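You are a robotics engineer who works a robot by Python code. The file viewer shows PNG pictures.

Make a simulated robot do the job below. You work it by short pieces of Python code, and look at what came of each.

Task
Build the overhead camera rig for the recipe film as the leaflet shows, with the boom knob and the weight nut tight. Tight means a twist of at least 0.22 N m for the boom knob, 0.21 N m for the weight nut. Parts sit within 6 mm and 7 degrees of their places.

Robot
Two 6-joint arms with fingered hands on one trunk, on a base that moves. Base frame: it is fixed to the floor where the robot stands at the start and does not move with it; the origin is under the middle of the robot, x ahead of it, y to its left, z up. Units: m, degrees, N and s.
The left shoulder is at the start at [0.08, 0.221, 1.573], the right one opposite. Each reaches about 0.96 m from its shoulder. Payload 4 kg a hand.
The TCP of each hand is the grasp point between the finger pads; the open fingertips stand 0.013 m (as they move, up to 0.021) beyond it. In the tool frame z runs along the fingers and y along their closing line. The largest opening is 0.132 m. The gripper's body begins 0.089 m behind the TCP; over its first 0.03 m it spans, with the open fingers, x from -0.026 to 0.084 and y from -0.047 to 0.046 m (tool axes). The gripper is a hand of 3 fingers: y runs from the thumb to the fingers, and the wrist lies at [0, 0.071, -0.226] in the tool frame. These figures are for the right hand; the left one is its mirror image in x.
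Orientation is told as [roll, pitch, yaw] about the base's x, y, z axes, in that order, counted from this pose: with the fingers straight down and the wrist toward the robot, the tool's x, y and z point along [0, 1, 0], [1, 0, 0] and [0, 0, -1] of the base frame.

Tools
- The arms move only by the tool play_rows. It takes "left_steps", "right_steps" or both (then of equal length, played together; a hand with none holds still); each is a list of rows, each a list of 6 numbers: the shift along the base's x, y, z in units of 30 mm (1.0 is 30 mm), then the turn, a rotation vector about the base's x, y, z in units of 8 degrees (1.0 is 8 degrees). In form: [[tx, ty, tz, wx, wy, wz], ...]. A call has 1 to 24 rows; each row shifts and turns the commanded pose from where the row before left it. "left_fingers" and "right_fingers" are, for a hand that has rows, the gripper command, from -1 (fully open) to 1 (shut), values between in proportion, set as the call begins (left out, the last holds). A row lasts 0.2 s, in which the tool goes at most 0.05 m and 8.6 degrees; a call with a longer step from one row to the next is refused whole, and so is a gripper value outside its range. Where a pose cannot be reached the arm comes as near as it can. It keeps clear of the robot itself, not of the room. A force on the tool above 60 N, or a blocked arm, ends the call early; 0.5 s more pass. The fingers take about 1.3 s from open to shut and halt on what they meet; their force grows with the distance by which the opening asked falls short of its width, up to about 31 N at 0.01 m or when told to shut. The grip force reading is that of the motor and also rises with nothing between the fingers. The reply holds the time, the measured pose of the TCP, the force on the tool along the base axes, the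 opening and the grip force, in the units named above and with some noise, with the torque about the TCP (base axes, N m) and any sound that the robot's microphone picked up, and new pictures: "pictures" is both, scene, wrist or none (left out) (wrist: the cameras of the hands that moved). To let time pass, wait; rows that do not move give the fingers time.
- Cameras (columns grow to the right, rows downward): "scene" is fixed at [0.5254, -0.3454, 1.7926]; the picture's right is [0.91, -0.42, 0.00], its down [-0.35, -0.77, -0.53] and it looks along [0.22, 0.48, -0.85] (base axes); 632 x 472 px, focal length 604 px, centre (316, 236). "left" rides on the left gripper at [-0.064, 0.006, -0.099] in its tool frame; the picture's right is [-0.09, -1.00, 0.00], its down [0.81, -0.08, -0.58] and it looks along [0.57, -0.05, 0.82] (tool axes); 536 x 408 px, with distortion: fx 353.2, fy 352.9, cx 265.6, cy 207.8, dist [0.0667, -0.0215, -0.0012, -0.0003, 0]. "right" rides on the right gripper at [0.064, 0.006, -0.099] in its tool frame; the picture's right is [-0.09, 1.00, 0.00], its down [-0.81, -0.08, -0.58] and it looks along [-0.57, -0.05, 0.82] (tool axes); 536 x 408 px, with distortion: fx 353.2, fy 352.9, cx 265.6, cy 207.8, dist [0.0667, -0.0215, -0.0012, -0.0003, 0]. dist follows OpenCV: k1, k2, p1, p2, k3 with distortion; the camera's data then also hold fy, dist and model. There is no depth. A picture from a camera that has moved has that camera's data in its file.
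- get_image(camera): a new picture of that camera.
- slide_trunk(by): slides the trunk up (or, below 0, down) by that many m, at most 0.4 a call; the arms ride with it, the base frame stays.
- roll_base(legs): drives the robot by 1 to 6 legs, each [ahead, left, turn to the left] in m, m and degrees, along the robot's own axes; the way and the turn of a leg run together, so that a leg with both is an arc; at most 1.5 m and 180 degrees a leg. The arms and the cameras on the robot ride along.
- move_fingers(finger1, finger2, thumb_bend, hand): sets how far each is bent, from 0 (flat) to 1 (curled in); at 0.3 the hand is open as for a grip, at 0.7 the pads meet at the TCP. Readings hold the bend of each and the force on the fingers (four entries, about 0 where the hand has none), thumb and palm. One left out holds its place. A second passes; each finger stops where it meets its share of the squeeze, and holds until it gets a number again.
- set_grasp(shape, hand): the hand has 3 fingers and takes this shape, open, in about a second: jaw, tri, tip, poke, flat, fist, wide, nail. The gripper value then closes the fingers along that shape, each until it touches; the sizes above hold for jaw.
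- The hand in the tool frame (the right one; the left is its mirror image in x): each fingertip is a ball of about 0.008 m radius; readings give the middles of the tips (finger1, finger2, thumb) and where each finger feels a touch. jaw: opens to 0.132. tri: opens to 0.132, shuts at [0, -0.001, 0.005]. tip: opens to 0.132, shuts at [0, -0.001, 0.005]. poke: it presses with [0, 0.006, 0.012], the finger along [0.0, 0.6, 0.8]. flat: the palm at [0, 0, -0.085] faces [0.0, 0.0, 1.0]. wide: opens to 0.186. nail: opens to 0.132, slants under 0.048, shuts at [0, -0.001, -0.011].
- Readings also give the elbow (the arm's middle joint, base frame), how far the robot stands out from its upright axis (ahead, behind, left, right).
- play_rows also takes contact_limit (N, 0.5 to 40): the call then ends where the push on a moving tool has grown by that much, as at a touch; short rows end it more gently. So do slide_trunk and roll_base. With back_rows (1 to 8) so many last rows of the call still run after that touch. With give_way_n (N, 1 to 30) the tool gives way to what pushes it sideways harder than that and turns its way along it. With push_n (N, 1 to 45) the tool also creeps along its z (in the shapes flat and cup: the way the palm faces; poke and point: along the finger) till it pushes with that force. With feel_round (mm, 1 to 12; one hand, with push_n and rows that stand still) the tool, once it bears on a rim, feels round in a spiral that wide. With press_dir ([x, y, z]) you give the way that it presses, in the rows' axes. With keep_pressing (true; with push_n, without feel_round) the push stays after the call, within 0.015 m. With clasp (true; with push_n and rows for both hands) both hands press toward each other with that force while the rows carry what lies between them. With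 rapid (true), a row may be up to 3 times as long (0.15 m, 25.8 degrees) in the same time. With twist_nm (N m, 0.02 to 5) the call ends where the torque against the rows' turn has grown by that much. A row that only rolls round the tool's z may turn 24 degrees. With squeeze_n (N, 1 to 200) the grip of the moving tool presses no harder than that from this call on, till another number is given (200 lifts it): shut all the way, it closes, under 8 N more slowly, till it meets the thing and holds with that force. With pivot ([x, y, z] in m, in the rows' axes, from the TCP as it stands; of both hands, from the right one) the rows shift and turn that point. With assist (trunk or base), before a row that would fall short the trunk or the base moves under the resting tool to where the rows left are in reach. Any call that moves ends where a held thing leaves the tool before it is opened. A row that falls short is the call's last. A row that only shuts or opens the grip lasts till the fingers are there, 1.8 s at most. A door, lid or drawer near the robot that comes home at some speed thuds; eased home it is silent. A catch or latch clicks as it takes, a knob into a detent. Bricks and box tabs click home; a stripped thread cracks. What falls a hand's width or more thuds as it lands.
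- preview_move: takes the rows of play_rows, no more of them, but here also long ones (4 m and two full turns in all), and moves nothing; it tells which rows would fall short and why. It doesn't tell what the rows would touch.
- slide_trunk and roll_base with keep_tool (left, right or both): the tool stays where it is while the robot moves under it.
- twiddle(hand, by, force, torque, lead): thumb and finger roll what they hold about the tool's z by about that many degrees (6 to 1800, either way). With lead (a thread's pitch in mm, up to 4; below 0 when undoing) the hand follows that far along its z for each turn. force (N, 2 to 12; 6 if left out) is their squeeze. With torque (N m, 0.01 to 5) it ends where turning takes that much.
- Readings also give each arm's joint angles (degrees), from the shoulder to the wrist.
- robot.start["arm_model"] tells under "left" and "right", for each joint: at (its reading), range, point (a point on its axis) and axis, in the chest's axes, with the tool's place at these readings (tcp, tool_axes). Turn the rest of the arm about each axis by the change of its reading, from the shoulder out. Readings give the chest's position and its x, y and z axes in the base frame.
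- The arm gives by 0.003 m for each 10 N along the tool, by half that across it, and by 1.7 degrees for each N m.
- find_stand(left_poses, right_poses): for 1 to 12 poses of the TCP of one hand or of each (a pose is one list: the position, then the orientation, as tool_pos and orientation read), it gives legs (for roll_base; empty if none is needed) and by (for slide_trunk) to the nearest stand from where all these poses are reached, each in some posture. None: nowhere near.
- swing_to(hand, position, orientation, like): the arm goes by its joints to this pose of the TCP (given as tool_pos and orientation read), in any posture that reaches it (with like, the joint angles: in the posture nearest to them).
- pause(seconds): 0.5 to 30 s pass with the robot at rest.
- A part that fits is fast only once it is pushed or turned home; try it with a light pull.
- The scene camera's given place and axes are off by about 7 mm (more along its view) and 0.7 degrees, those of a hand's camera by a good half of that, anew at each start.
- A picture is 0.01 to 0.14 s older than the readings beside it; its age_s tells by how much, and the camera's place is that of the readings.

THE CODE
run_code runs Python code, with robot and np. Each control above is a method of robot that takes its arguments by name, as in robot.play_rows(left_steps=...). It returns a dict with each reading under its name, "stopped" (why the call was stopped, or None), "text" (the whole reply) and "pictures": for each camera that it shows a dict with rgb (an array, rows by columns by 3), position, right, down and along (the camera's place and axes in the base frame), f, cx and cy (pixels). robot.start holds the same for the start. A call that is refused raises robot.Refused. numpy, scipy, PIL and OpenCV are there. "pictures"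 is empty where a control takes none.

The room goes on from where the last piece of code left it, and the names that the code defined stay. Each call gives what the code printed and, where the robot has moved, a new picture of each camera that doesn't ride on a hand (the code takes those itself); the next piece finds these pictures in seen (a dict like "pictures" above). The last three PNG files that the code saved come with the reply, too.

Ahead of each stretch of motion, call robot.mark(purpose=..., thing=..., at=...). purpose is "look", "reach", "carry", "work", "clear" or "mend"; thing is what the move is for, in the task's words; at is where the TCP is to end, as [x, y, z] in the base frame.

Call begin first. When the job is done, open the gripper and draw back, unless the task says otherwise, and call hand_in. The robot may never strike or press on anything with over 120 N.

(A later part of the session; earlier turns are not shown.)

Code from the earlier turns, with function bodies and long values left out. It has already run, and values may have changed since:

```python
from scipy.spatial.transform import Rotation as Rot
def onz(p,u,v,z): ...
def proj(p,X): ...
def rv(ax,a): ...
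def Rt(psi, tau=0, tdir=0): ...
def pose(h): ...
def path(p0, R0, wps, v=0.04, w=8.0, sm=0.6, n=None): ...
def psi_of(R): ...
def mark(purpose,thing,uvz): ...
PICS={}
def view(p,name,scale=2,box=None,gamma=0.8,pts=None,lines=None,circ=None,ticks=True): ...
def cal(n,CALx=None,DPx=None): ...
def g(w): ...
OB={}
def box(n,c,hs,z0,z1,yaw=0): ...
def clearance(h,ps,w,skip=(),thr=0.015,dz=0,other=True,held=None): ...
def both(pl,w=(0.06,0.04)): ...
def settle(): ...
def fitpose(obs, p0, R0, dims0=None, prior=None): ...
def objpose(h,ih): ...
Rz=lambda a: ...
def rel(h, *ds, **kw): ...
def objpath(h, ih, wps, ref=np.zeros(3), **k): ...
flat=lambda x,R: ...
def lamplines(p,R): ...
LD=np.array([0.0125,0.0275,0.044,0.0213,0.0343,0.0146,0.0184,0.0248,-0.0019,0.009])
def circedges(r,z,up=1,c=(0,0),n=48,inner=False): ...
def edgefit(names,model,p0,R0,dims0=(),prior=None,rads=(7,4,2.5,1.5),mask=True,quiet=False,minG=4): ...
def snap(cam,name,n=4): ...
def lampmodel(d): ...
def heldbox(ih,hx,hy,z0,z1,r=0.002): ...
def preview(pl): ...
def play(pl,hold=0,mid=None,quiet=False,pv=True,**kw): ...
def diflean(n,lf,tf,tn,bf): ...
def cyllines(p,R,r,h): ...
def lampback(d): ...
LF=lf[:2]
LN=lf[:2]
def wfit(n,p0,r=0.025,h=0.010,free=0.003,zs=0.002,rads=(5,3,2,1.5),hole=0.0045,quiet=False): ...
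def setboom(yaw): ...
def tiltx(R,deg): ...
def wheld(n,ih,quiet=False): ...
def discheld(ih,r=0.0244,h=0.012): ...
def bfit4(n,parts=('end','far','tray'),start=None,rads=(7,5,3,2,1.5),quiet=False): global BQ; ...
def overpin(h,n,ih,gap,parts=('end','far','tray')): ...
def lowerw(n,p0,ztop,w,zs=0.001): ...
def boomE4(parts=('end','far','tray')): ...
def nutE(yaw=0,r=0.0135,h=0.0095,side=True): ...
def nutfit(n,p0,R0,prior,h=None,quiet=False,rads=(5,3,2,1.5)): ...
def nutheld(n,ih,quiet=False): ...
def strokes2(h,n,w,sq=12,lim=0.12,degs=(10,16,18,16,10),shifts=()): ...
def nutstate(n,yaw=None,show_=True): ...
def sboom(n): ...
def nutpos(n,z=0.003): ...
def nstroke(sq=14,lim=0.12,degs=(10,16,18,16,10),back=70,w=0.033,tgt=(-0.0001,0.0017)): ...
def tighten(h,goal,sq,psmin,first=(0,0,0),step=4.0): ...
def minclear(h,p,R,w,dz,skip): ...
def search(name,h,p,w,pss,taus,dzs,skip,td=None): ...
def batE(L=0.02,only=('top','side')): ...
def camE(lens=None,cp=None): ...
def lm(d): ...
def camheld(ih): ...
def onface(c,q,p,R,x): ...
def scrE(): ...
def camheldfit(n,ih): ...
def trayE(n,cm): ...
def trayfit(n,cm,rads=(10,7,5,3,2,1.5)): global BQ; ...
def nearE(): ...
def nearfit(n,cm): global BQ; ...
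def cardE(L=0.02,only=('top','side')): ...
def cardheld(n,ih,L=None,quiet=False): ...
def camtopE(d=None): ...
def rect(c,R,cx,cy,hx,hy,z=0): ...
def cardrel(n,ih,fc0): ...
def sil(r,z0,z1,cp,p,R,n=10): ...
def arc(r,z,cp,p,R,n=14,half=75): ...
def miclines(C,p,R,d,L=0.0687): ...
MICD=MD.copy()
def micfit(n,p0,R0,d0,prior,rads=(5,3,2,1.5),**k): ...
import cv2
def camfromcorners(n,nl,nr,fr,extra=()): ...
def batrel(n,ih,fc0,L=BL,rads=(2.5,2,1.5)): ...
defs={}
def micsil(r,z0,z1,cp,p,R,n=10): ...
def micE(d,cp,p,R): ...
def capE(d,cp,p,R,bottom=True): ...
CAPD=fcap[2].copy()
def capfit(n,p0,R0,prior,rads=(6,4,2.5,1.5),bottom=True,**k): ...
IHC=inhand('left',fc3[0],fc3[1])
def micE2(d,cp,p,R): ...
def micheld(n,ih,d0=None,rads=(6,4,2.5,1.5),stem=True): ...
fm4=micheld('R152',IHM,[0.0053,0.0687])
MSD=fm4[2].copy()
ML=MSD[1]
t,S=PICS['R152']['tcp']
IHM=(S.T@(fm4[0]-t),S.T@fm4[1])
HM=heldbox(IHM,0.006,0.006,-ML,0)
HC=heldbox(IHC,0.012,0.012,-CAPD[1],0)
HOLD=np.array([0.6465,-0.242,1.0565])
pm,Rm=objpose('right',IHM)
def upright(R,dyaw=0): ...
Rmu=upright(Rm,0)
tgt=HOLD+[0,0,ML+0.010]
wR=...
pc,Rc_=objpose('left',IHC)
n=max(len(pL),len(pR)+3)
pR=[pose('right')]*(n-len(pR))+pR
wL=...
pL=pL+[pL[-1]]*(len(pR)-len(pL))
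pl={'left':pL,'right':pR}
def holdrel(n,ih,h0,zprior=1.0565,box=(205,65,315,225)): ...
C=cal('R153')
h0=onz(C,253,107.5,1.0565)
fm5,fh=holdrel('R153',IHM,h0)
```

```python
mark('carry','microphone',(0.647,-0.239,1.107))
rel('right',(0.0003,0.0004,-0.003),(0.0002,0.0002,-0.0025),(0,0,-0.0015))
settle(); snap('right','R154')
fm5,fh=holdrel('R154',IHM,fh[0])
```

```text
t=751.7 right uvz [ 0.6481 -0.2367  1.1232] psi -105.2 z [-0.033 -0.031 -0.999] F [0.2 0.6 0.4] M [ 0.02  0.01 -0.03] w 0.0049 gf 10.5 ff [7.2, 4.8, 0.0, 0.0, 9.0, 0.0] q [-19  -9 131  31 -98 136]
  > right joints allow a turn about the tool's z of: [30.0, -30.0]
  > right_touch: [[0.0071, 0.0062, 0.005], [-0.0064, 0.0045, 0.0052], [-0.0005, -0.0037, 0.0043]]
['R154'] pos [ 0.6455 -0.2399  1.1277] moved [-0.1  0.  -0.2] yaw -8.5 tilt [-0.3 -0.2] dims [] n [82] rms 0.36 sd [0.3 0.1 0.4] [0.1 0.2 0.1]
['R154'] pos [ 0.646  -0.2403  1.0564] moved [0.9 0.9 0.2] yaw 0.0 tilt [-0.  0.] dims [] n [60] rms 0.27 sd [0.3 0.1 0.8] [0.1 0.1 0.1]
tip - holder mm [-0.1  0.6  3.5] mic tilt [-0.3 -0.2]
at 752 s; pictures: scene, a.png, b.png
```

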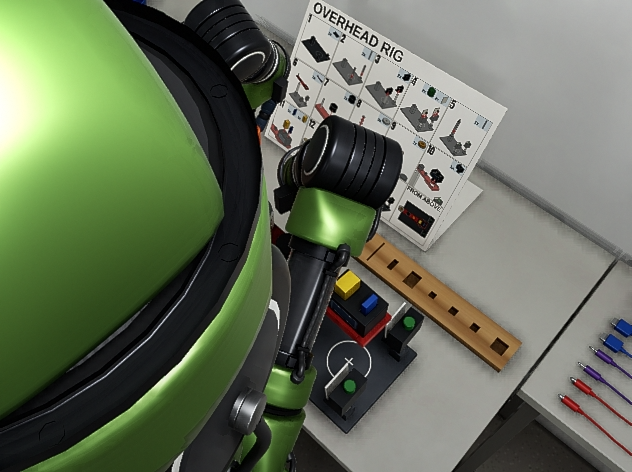

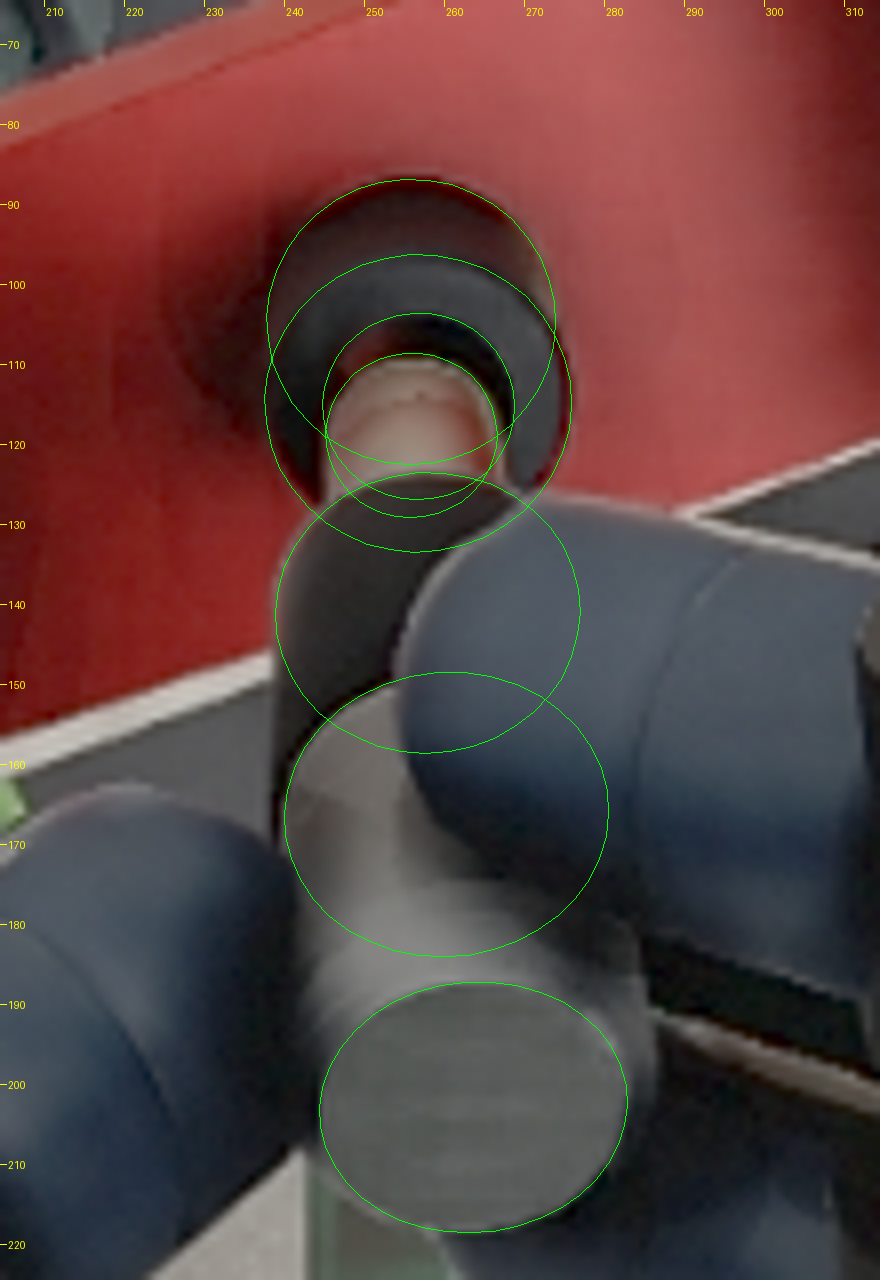

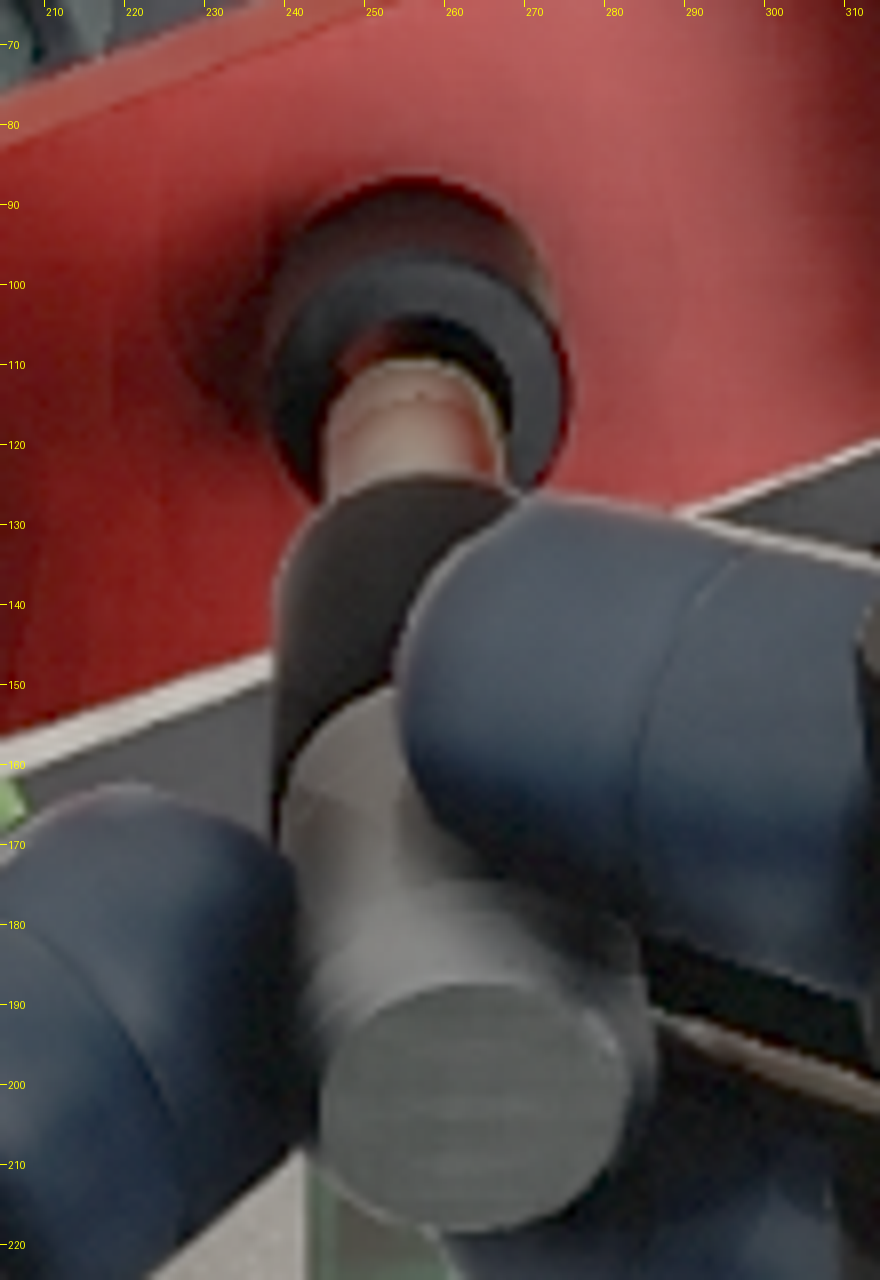

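```python
r=rel('right',(0.0001,-0.0004,-0.0015),*[(0,0,-0.002)]*10,contact_limit=3)
settle(); snap('right','R155')
t,S=PICS['R155']['tcp']; fm6=micheld('R155',IHM,rads=(4,2.5,1.5),stem=False)
print('tip',fm6[0]+fm6[1]@[0,0,-ML])
view(PICS['R155'],'b.png',8,box=(205,65,315,225),gamma=0.5)
```

```text
STOPPED: stopped in row 11 (right hand): the force on the tool changed by as much as was asked; the commanded pose now lies on the row's line, as far along as the tool got
t=754.9 right uvz [ 0.6486 -0.2384  1.105 ] psi -105.1 z [-0.034 -0.031 -0.999] F [-1.2 -0.2 -0.7] M [-0.01  0.01  0.  ] w 0.0054 gf 9.8 ff [7.4, 5.9, 0.1, 0.0, 9.2, 0.0] q [-19 -10 128  31 -95 134]
  > right joints allow a turn about the tool's z of: [30.0, -30.0]
  > heard: snap
  > stopped in row 11 (right hand): the force on the tool changed by as much as was asked; the commanded pose now lies on the row's line, as far along as the tool got
  > right_touch: [[0.0069, 0.0057, 0.0044], [-0.0063, 0.0046, 0.0038], [-0.0002, -0.0044, 0.0037]]
['R155'] pos [ 0.6461 -0.2419  1.11  ] moved [-0.1 -0.1  0.1] yaw -8.4 tilt [-1.1 -0.3] dims [] n [62] rms 0.37 sd [0.3 0.1 0.5] [0.2 0.3 0.1]
tip [ 0.6474 -0.2415  1.0422]
at 755 s; pictures: scene, b.png
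```

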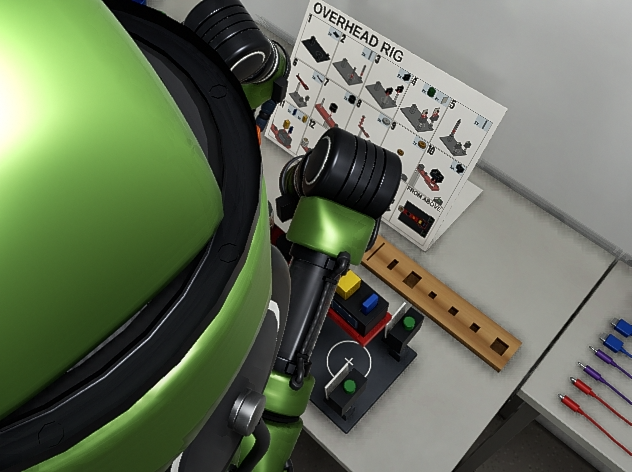

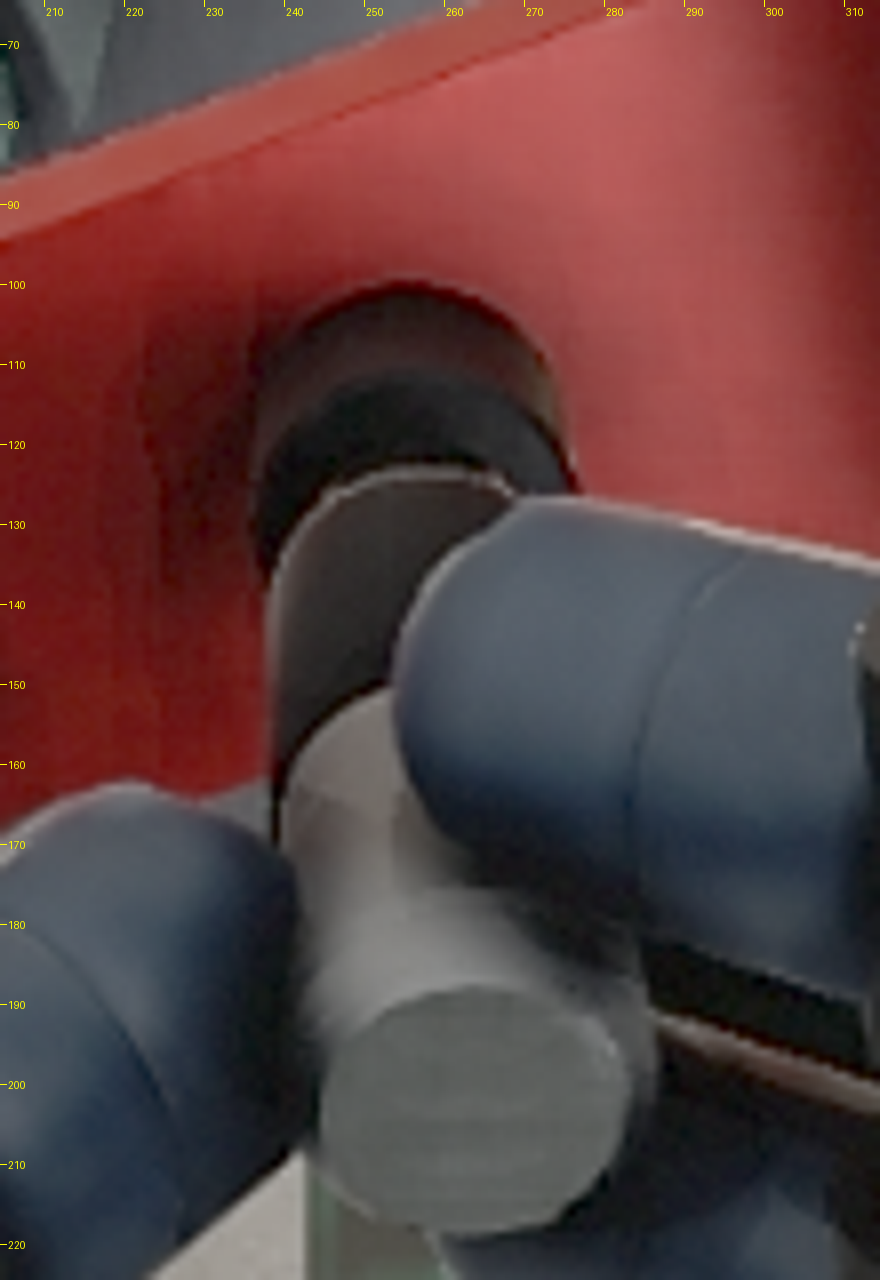

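```python
print(LF,LN)
for k in ('difF','difN','lampF','lampN','lampFf','lampNf','pinF','pinN','pF','pN','sF','sN','plate','col'): print(k,OB[k][0],OB[k][1])
snap('scene','S138',16); view(PICS['S138'],'a.png',8,box=(305,260,435,440),gamma=0.6)
view(PICS['R152'],'b.png',8,box=(185,230,285,375),gamma=0.55)
```

```text
(array([ 0.7147, -0.3691,  0.9555]), array([[-0.0161, -0.9997,  0.0168],
       [ 0.9998, -0.016 ,  0.007 ],
       [-0.0067,  0.017 ,  0.9998]])) (array([ 0.5835, -0.3691,  0.9563]), array([[-0.0203, -0.9998,  0.0072],
       [ 0.9993, -0.0201,  0.0314],
       [-0.0312,  0.0078,  0.9995]]))
difF [ 0.715  -0.35    0.9395] [0.024  0.004  0.0265]
difN [ 0.583  -0.351   0.9395] [0.024  0.004  0.0265]
lampF [ 0.7143 -0.369   0.933 ] [0.0275 0.0125 0.022 ]
lampN [ 0.583  -0.3698  0.933 ] [0.0275 0.0125 0.022 ]
lampFf [ 0.7143 -0.352   0.916 ] [0.0275 0.0045 0.005 ]
lampNf [ 0.583  -0.3528  0.916 ] [0.0275 0.0045 0.005 ]
pinF [ 0.7147 -0.371   0.9625] [0.0082 0.0082 0.0075]
pinN [ 0.583 -0.371  0.963] [0.0082 0.0082 0.008 ]
pF [ 0.7147 -0.3688  0.8775] [0.006  0.006  0.0545]
pN [ 0.5837 -0.3693  0.8775] [0.006  0.006  0.0545]
sF [ 0.716  -0.366   0.8415] [0.0115 0.0115 0.0175]
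sN [ 0.585  -0.367   0.8415] [0.0115 0.0115 0.0175]
plate [ 0.651 -0.262  0.828] [0.089 0.128 0.004]
col [ 0.6485 -0.1894  0.932 ] [0.0107 0.0107 0.1   ]
at 755 s; pictures: a.png, b.png
```

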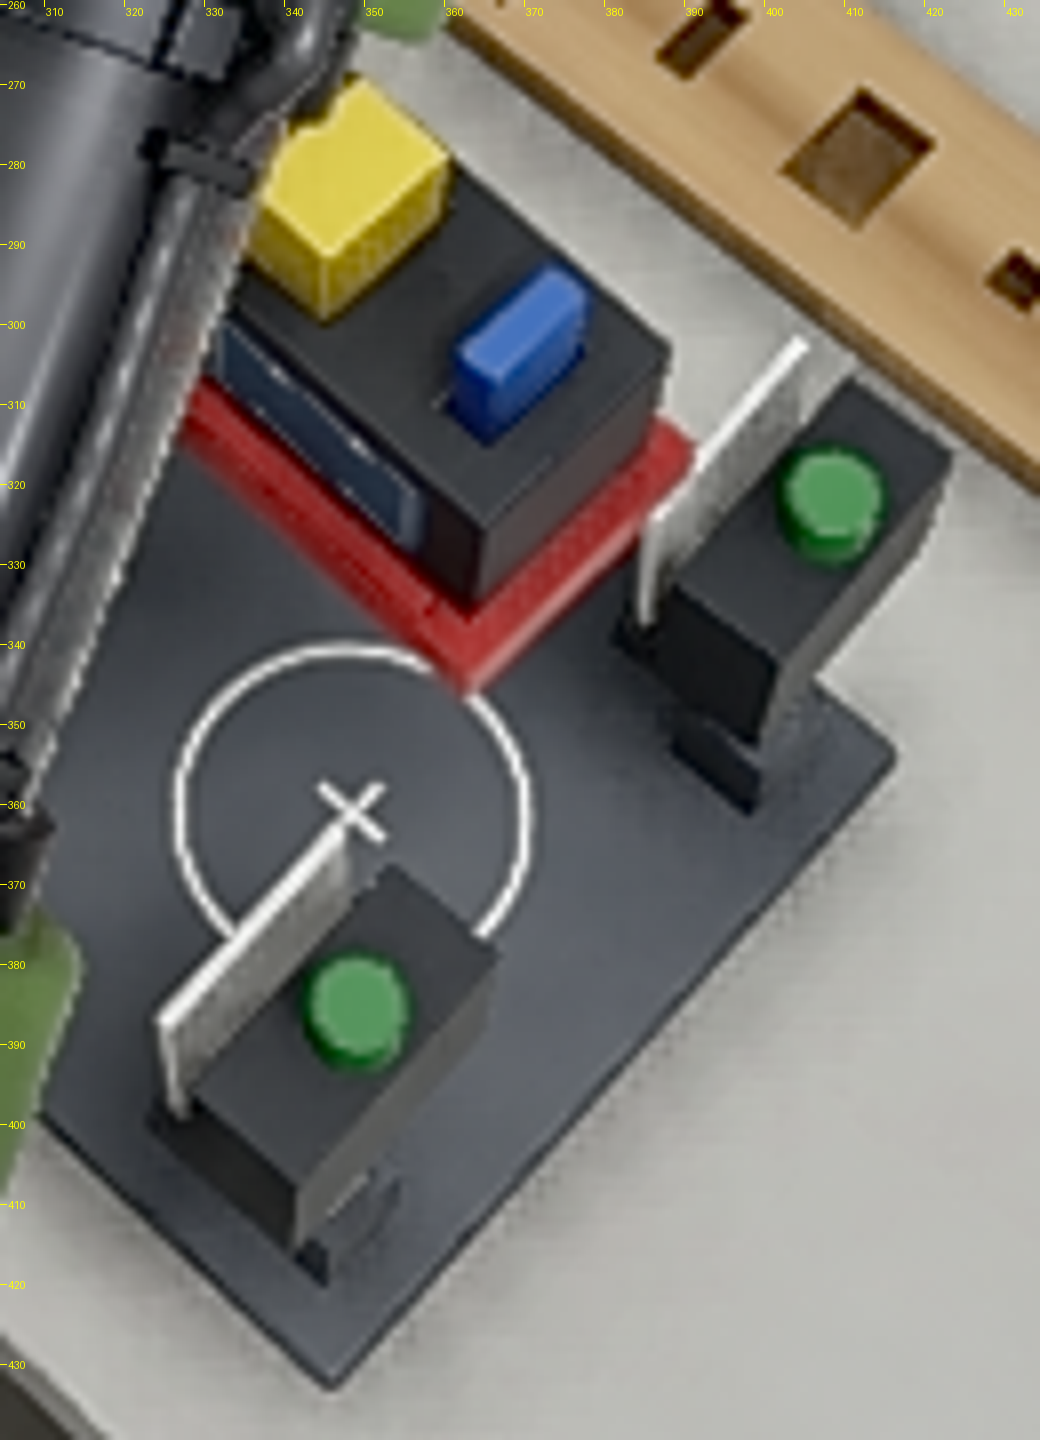

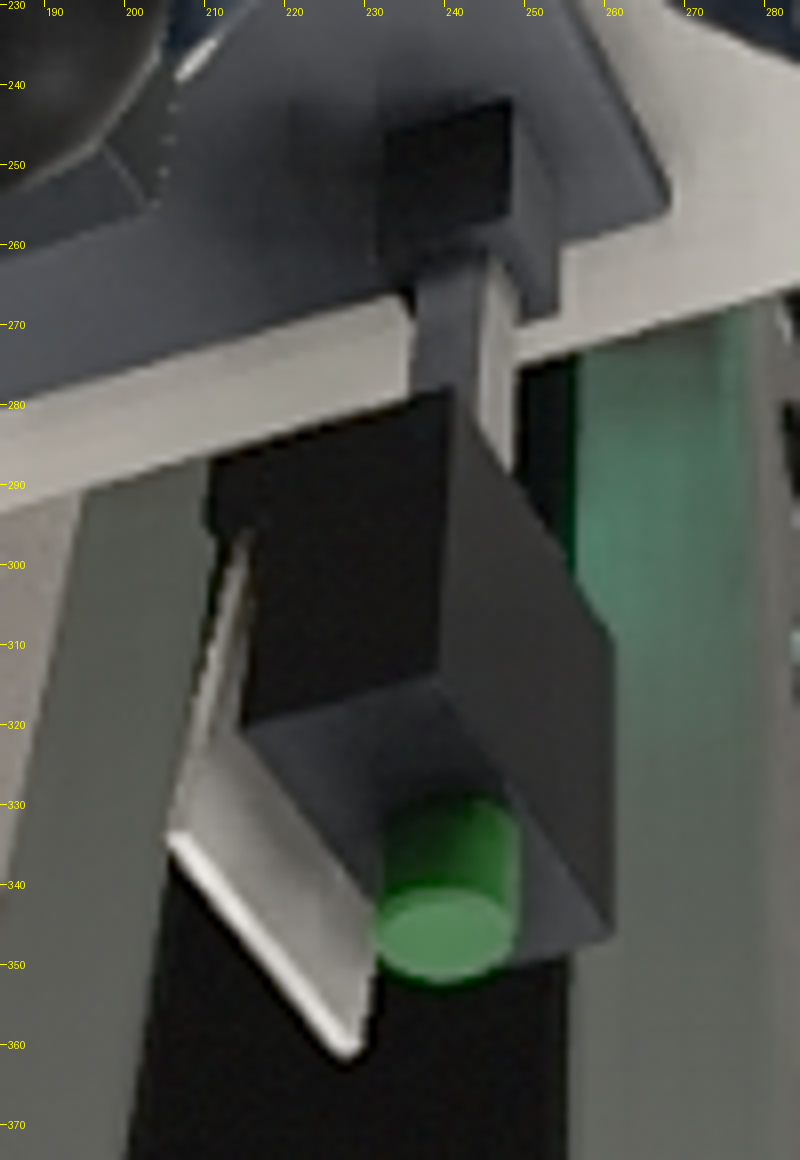

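```python
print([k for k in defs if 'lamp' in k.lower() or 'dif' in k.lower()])
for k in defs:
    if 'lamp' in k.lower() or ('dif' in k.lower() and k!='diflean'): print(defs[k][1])
view(PICS['R152'],'b.png',16,box=(200,280,245,368),gamma=0.5)
view(PICS['S138'],'a.png',16,box=(315,355,372,425),gamma=0.5)
view(PICS['S138'],'c.png',16,box=(375,295,428,362),gamma=0.5)
```

```text
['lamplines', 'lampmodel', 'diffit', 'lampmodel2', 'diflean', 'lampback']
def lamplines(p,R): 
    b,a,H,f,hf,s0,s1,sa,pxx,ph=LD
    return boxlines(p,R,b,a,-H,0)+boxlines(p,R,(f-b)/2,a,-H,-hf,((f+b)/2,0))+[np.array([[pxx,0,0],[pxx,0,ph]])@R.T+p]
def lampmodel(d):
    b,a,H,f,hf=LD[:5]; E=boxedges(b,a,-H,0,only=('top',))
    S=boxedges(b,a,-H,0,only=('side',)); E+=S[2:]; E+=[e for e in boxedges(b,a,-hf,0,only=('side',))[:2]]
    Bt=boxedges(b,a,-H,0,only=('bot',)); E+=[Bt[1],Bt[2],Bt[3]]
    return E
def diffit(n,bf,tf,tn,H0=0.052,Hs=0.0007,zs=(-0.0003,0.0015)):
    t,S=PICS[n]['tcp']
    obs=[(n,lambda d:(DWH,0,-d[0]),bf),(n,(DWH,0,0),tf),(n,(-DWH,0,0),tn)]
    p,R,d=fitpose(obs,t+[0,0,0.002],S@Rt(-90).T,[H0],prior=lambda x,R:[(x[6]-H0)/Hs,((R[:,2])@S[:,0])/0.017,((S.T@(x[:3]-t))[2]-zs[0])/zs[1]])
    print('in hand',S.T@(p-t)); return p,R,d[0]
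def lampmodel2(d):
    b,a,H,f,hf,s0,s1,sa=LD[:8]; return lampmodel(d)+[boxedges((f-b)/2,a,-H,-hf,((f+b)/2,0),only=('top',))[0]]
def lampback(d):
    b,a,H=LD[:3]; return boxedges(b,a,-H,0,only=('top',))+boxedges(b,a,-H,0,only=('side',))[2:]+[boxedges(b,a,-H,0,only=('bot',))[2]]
at 755 s; pictures: b.png, a.png, c.png
```

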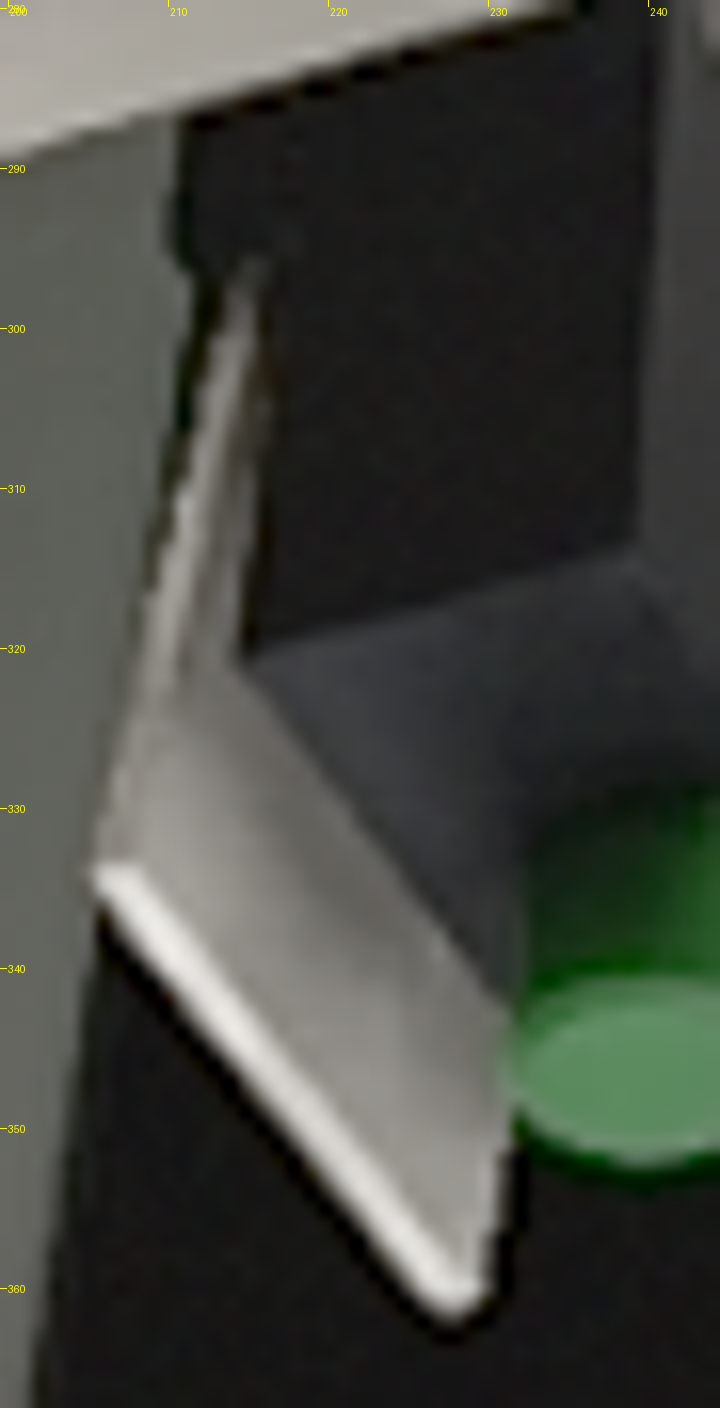

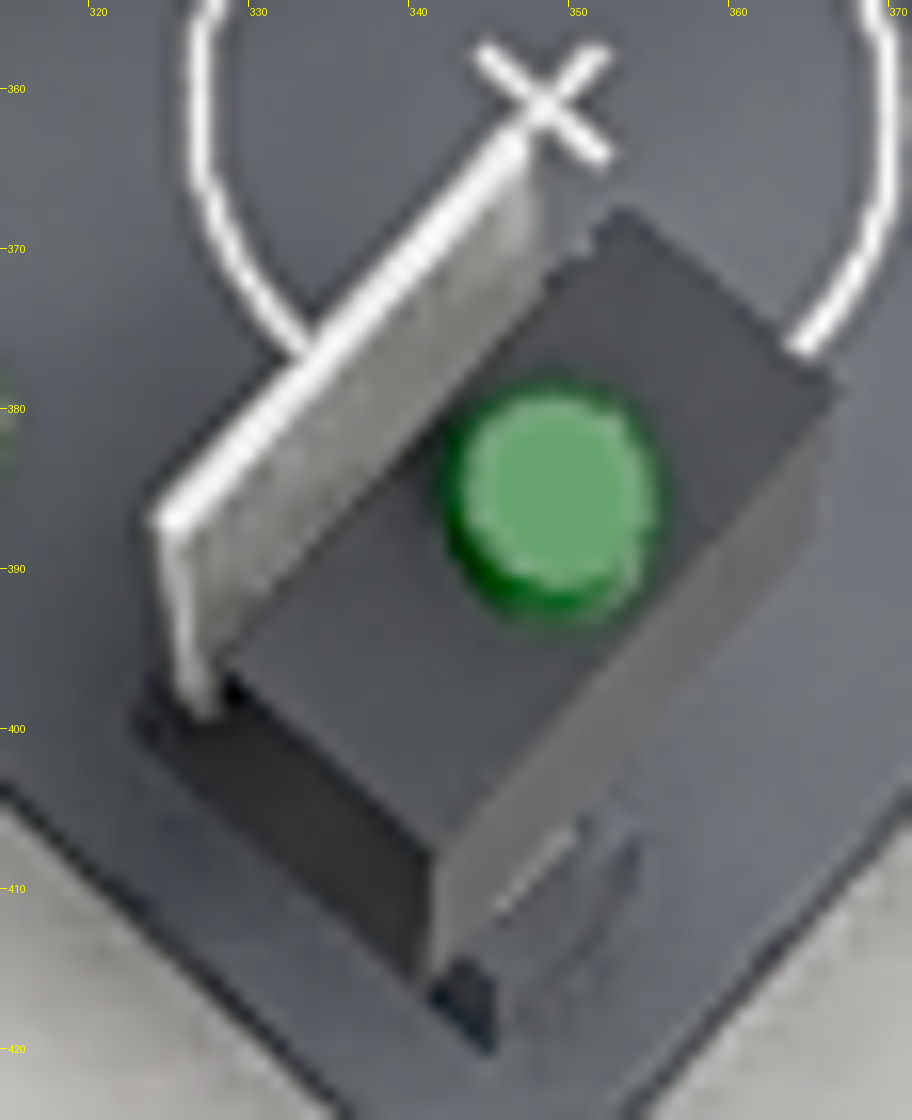

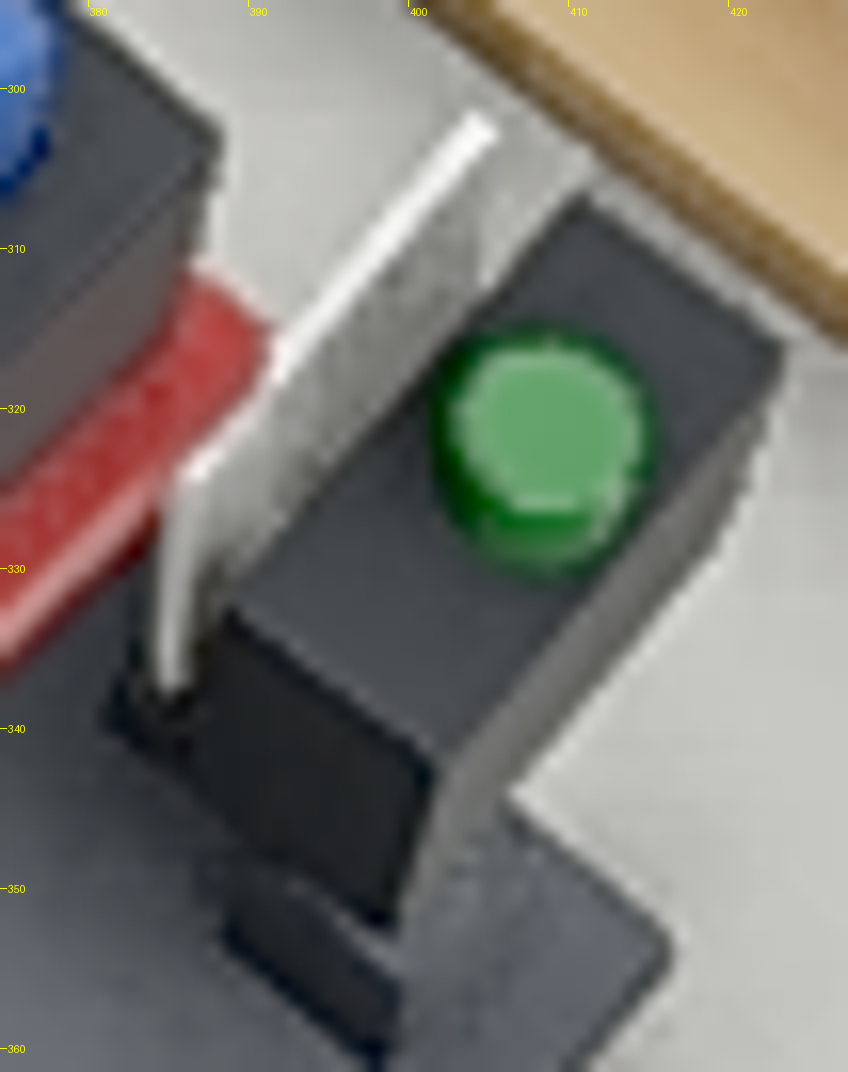

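```python
print(LD)
C=cal('R152'); view(PICS['R152'],'a.png',8,box=(185,260,285,375),gamma=0.45,lines=[proj(C,l) for l in lamplines(*LN)])
b_,a_,H_,f_,hf_=LD[:5]
# near lamp in R152 from its corners (lamp x is toward the diffuser, +v; its y is toward -u)
obs=[('R152',(b_,-a_,0),np.array((214.5,320.3))),('R152',(-b_,-a_,0),np.array((239.2,313.6))),('R152',(-b_,a_,0),np.array((261,346.5))),('R152',(-b_,-a_,-H_),np.array((241,277.8))),('R152',(f_,-a_,-H_),np.array((210.5,286.8))),('R152',(-b_,a_,-H_),np.array((261,309.5)))]
lfN=fitpose(obs,LN[0],LN[1])[:2]
lfN=edgefit(['R152'],lampmodel,*lfN,rads=(2,1.5),mask=False,minG=3)[:2]
diflean('R152',lfN,np.array((206.6,333.8)),np.array((228.3,361)),np.array((214.6,296.5)))
view(PICS['R152'],'a.png',8,box=(185,260,285,375),gamma=0.45,lines=[proj(C,l) for l in lamplines(*lfN)])
# scene picture: the near ends are seen
def diflean2(n,lf,tf,tn,bn):
    obs=[(n,lambda d:(d[0],0,0),np.array(tf)),(n,lambda d:(-d[0],0,0),np.array(tn)),(n,lambda d:(-d[0],0,-0.0443),np.array(bn))]
    s0=lf[0]+lf[1]@[0.016,0,0.010]
    p,R,d=fitpose(obs,s0,lf[1]@Rz(-90),[0.0237],prior=lambda x,R:[(x[6]-0.0237)/0.0004,R[0,2]/0.01,(lf[1].T@(x[:3]-s0))[1]/0.0005,(lf[1].T@(x[:3]-s0))[2]/0.0007])
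    print('top rel lamp',(lf[1].T@(p-lf[0])*1000).round(1),'lean out deg',np.degrees(R[1,2]).round(1),'lamp lean',np.degrees(lf[1][:2,2]).round(1))
for lf,pts in ((LN,((346.8,362.8),(324.8,387.2),(326.8,399))),(LF,((404.8,302.2),(385.8,324.8),(384.8,337.6)))):
    l2=edgefit(['S138'],lampback,*lf,prior=lambda x,R:[(x[2]-lf[0][2])/0.0005,x[3]/0.02,x[4]/0.02],rads=(3,2,1.5),mask=False,minG=3)[:2]
    diflean2('S138',l2,*pts)
```

```text
[ 0.0125  0.0275  0.044   0.0213  0.0343  0.0146  0.0184  0.0248 -0.0019  0.009 ]
pos [ 0.586  -0.3698  0.9563] rotvec deg [-0.3 -1.1 90.6] dims [] sd mm [1.9 1.  1.7] deg [0.5 0.5 0.5] res 0.7
['R152'] pos [ 0.5887 -0.3709  0.9589] moved [ 2.7 -1.1  2.6] yaw 90.7 tilt [-0.8  0.5] dims [] n [124] rms 0.24 sd [0.8 0.4 0.7] [0.3 0.3 0.2]
pos [ 0.5881 -0.3502  0.9681] rotvec deg [-2.7  0.3  1.3] dims [0.0232] sd mm [0.5 0.5 0.5] deg [1.  0.5 1. ] res 2.1
top rel lamp [20.6  0.2  9.4] lean out deg 2.7
['S138'] pos [ 0.5825 -0.3695  0.9564] moved [-1.1 -0.4  0.1] yaw 92.0 tilt [0.1 1. ] dims [] n [96] rms 0.26 sd [0.2 0.2 0.5] [0.5 0.7 0.4]
pos [ 0.5816 -0.3476  0.9659] rotvec deg [-6.3  0.1  1.8] dims [0.0237] sd mm [0.3 0.5 0.7] deg [1.3 0.5 1.2] res 0.2
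top rel lamp [21.7  0.1 10. ] lean out deg 6.3 lamp lean [0.1 1. ]
['S138'] pos [ 0.7141 -0.3692  0.9555] moved [-0.7 -0.1  0. ] yaw 92.9 tilt [-0.   0.2] dims [] n [97] rms 0.19 sd [0.3 0.2 0.5] [0.4 0.7 0.3]
pos [ 0.7127 -0.348   0.9652] rotvec deg [-4.5  0.2  3.5] dims [0.0238] sd mm [0.4 0.5 0.6] deg [1.4 0.5 1.3] res 0.7
top rel lamp [21.2  0.4  9.7] lean out deg 4.5 lamp lean [-0.   0.2]
at 755 s; pictures: a.png
```

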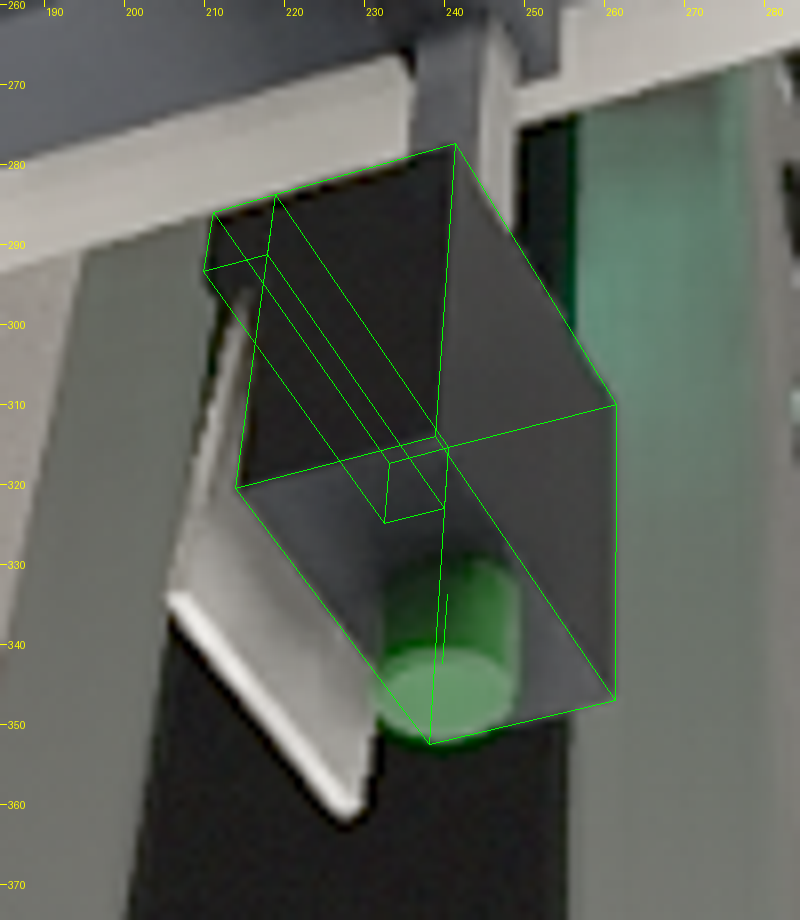

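```python
MT=np.array([0.646,-0.2418,1.110]); box('mic',MT[:2],(0.008,0.008),1.043,1.111)
del OB['cap']
fc4=capfit('L136',*[(lambda t,S:(t+S@IHC[0],S@IHC[1]))(*PICS['L136']['tcp'])][0],lambda x,R:[x[3]/0.05,x[4]/0.05,(x[2]-(PICS['L136']['tcp'][0]+PICS['L136']['tcp'][1]@IHC[0])[2])/0.0007],rads=(5,3,2,1.5))
t,S=PICS['L136']['tcp']; IHC=(S.T@(fc4[0]-t),S.T@fc4[1]); print(IHC[0]*1000)
view(PICS['L136'],'a.png',5,box=(160,100,380,280),gamma=0.7,lines=[proj(cal('L136'),l) for l in cyllines(fc4[0],fc4[1],*CAPD)])
tR,SR=pose('right')
wR=[(tR+[0,0,0.003],None,0.003),(tR+[0.002,0.001,0.036],None,0.02),(np.array([0.72,-0.27,1.135]),Rt(-98)),(np.array([0.785,-0.35,1.06]),Rt(-90)),(np.array([0.79,-0.356,1.02]),Rt(-88),0.02)]
pR=path(tR,SR,wR,v=0.04)
pc,Rc_=objpose('left',IHC); Rcu=upright(Rc_,-8)
tgt=MT+[0,0,CAPD[1]+0.010]
wL=[(np.array([0.69,-0.14,1.155]),Rcu),(np.array([0.655,-0.225,1.155]),Rcu,0.025),(tgt,Rcu,0.012)]
pL=objpath('left',IHC,wL,v=0.035)['left']
print(len(pR),len(pL))
k=6; pL=[pose('left')]*k+pL; n=max(len(pL),len(pR)); pR=pR+[pR[-1]]*(n-len(pR)); pL=pL+[pL[-1]]*(n-len(pL))
pl={'left':pL,'right':pR}
clearance('left',pL,0.02,thr=0.03,held=HC,other=False); clearance('right',pR,0.024,thr=0.03,other=False)
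both(pl,(0.02,0.024)); print(preview(pl)); print(pL[-1][0],psi_of(pL[-1][1]))
```

```text
['L136'] pos [ 0.7236 -0.0377  1.1263] moved [ 0.  -0.4  0.4] yaw -57.7 tilt [ 0.8 -1.1] dims [] n [37] rms 0.19 sd [0.1 0.2 0.4] [0.3 0.4 0.1]
[-2.5132  2.6704 -5.6453]
12 11
left 17 rows; short: [] qmin [ -54   -1  115  -34 -102 -161] qmax [ -23    8  123  -24  -91 -143] | near: {'mic': (6, 16, 'held')}
right 17 rows; short: [] qmin [ -19   -9   93   31 -106   93] qmax [  4   8 130  42 -95 136] | near: {'mic': (-1, 1, 'finger'), 'stud': (29, 0, 'finger'), 'camP': (19, 0, 'finger'), 'bat': (9, 0, 'finger')}
arm-arm mm 63 at 16
True
[ 0.6483 -0.2435  1.1411] 179.25505607736608
at 755 s; pictures: scene, a.png
```

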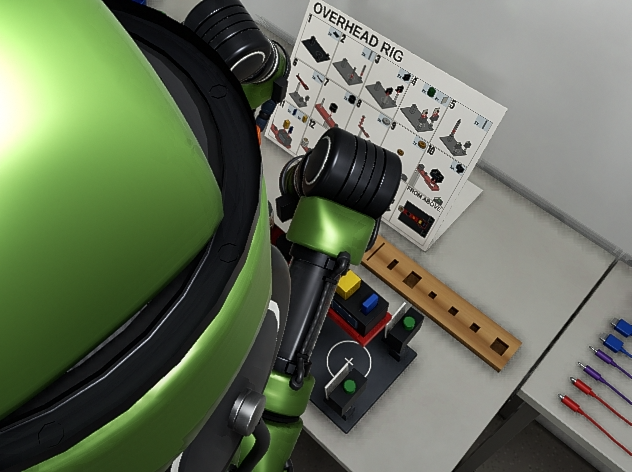

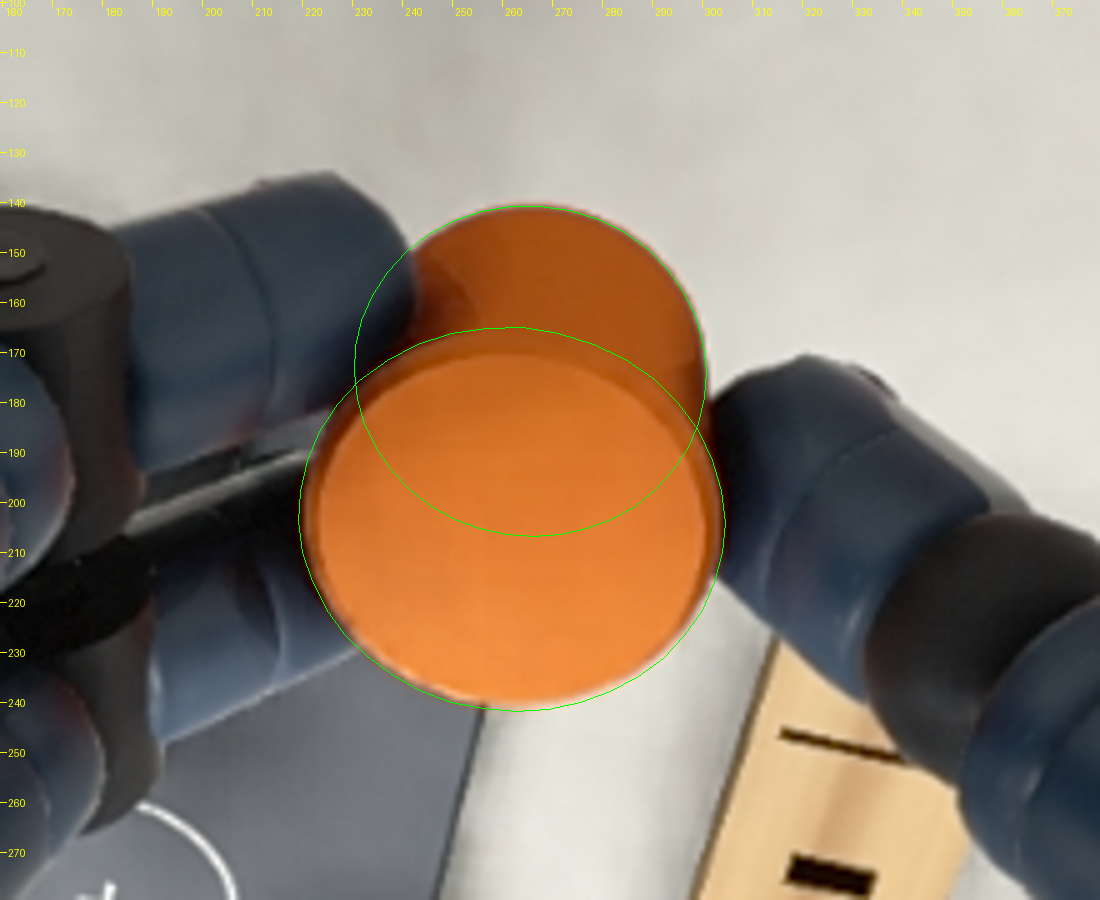

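```python
mark('clear','microphone',pR[-1][0])
p1=path(tR,SR,[(tR+[0,0,0.003],None,0.003),(tR+[0.002,0.001,0.036],None,0.02)],v=0.04)
play({'right':p1},right_fingers=g(0.026),quiet=True)
tR,SR=pose('right')
pR=path(tR,SR,wR[2:],v=0.04); pL=objpath('left',IHC,wL,v=0.035)['left']
pL=[pose('left')]*2+pL; n=max(len(pL),len(pR)); pR=pR+[pR[-1]]*(n-len(pR)); pL=pL+[pL[-1]]*(n-len(pL))
pl={'left':pL,'right':pR}
clearance('right',pR,0.08,thr=0.03,other=False); both(pl,(0.02,0.08))
mark('carry','windscreen',pL[-1][0])
r=play(pl,hold=1,right_fingers=g(0.08))
settle(); snap('left','L137'); snap('right','R156',8)
view(PICS['L137'],'a.png',2,gamma=0.6); view(PICS['R156'],'b.png',2,gamma=0.6)
```

```text
right 13 rows; short: [] qmin [ -16   -5   93   34 -106   93] qmax [   4    8  130   42 -102  135] | near: {'bat': (23, 1, 'finger')}
arm-arm mm 63 at 12
t=760.7 left uvz [ 0.6492 -0.2444  1.1419] psi 179.3 z [-0.047  0.153 -0.987] F [ 0.   0.3 -0.3] M [ 0.03 -0.03 -0.02] w 0.0184 gf 6.6 ff [3.9, 4.1, 0.0, 0.0, 7.2, 0.0] q [ -55    8  115  -35 -102 -143]
t=760.7 right uvz [ 0.7902 -0.3558  1.0182] psi -88.2 z [ 0.004  0.003 -1.   ] F [-0.6 -0.2  0.3] M [-0.01  0.03  0.01] w 0.0803 gf 0.0 ff [0.0, 0.0, 0.0, 0.1, 0.0, 0.0] q [   4    7   94   41 -103   93]
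  > left joints allow a turn about the tool's z of: [30.0, -30.0]
  > right joints allow a turn about the tool's z of: [80.0, -20.0]
  > left_touch: [[-0.0074, 0.0122, 0.0037], [0.0076, 0.0129, 0.0045], [-0.0015, -0.0122, 0.0037]]
at 761 s; pictures: scene, a.png, b.png
```

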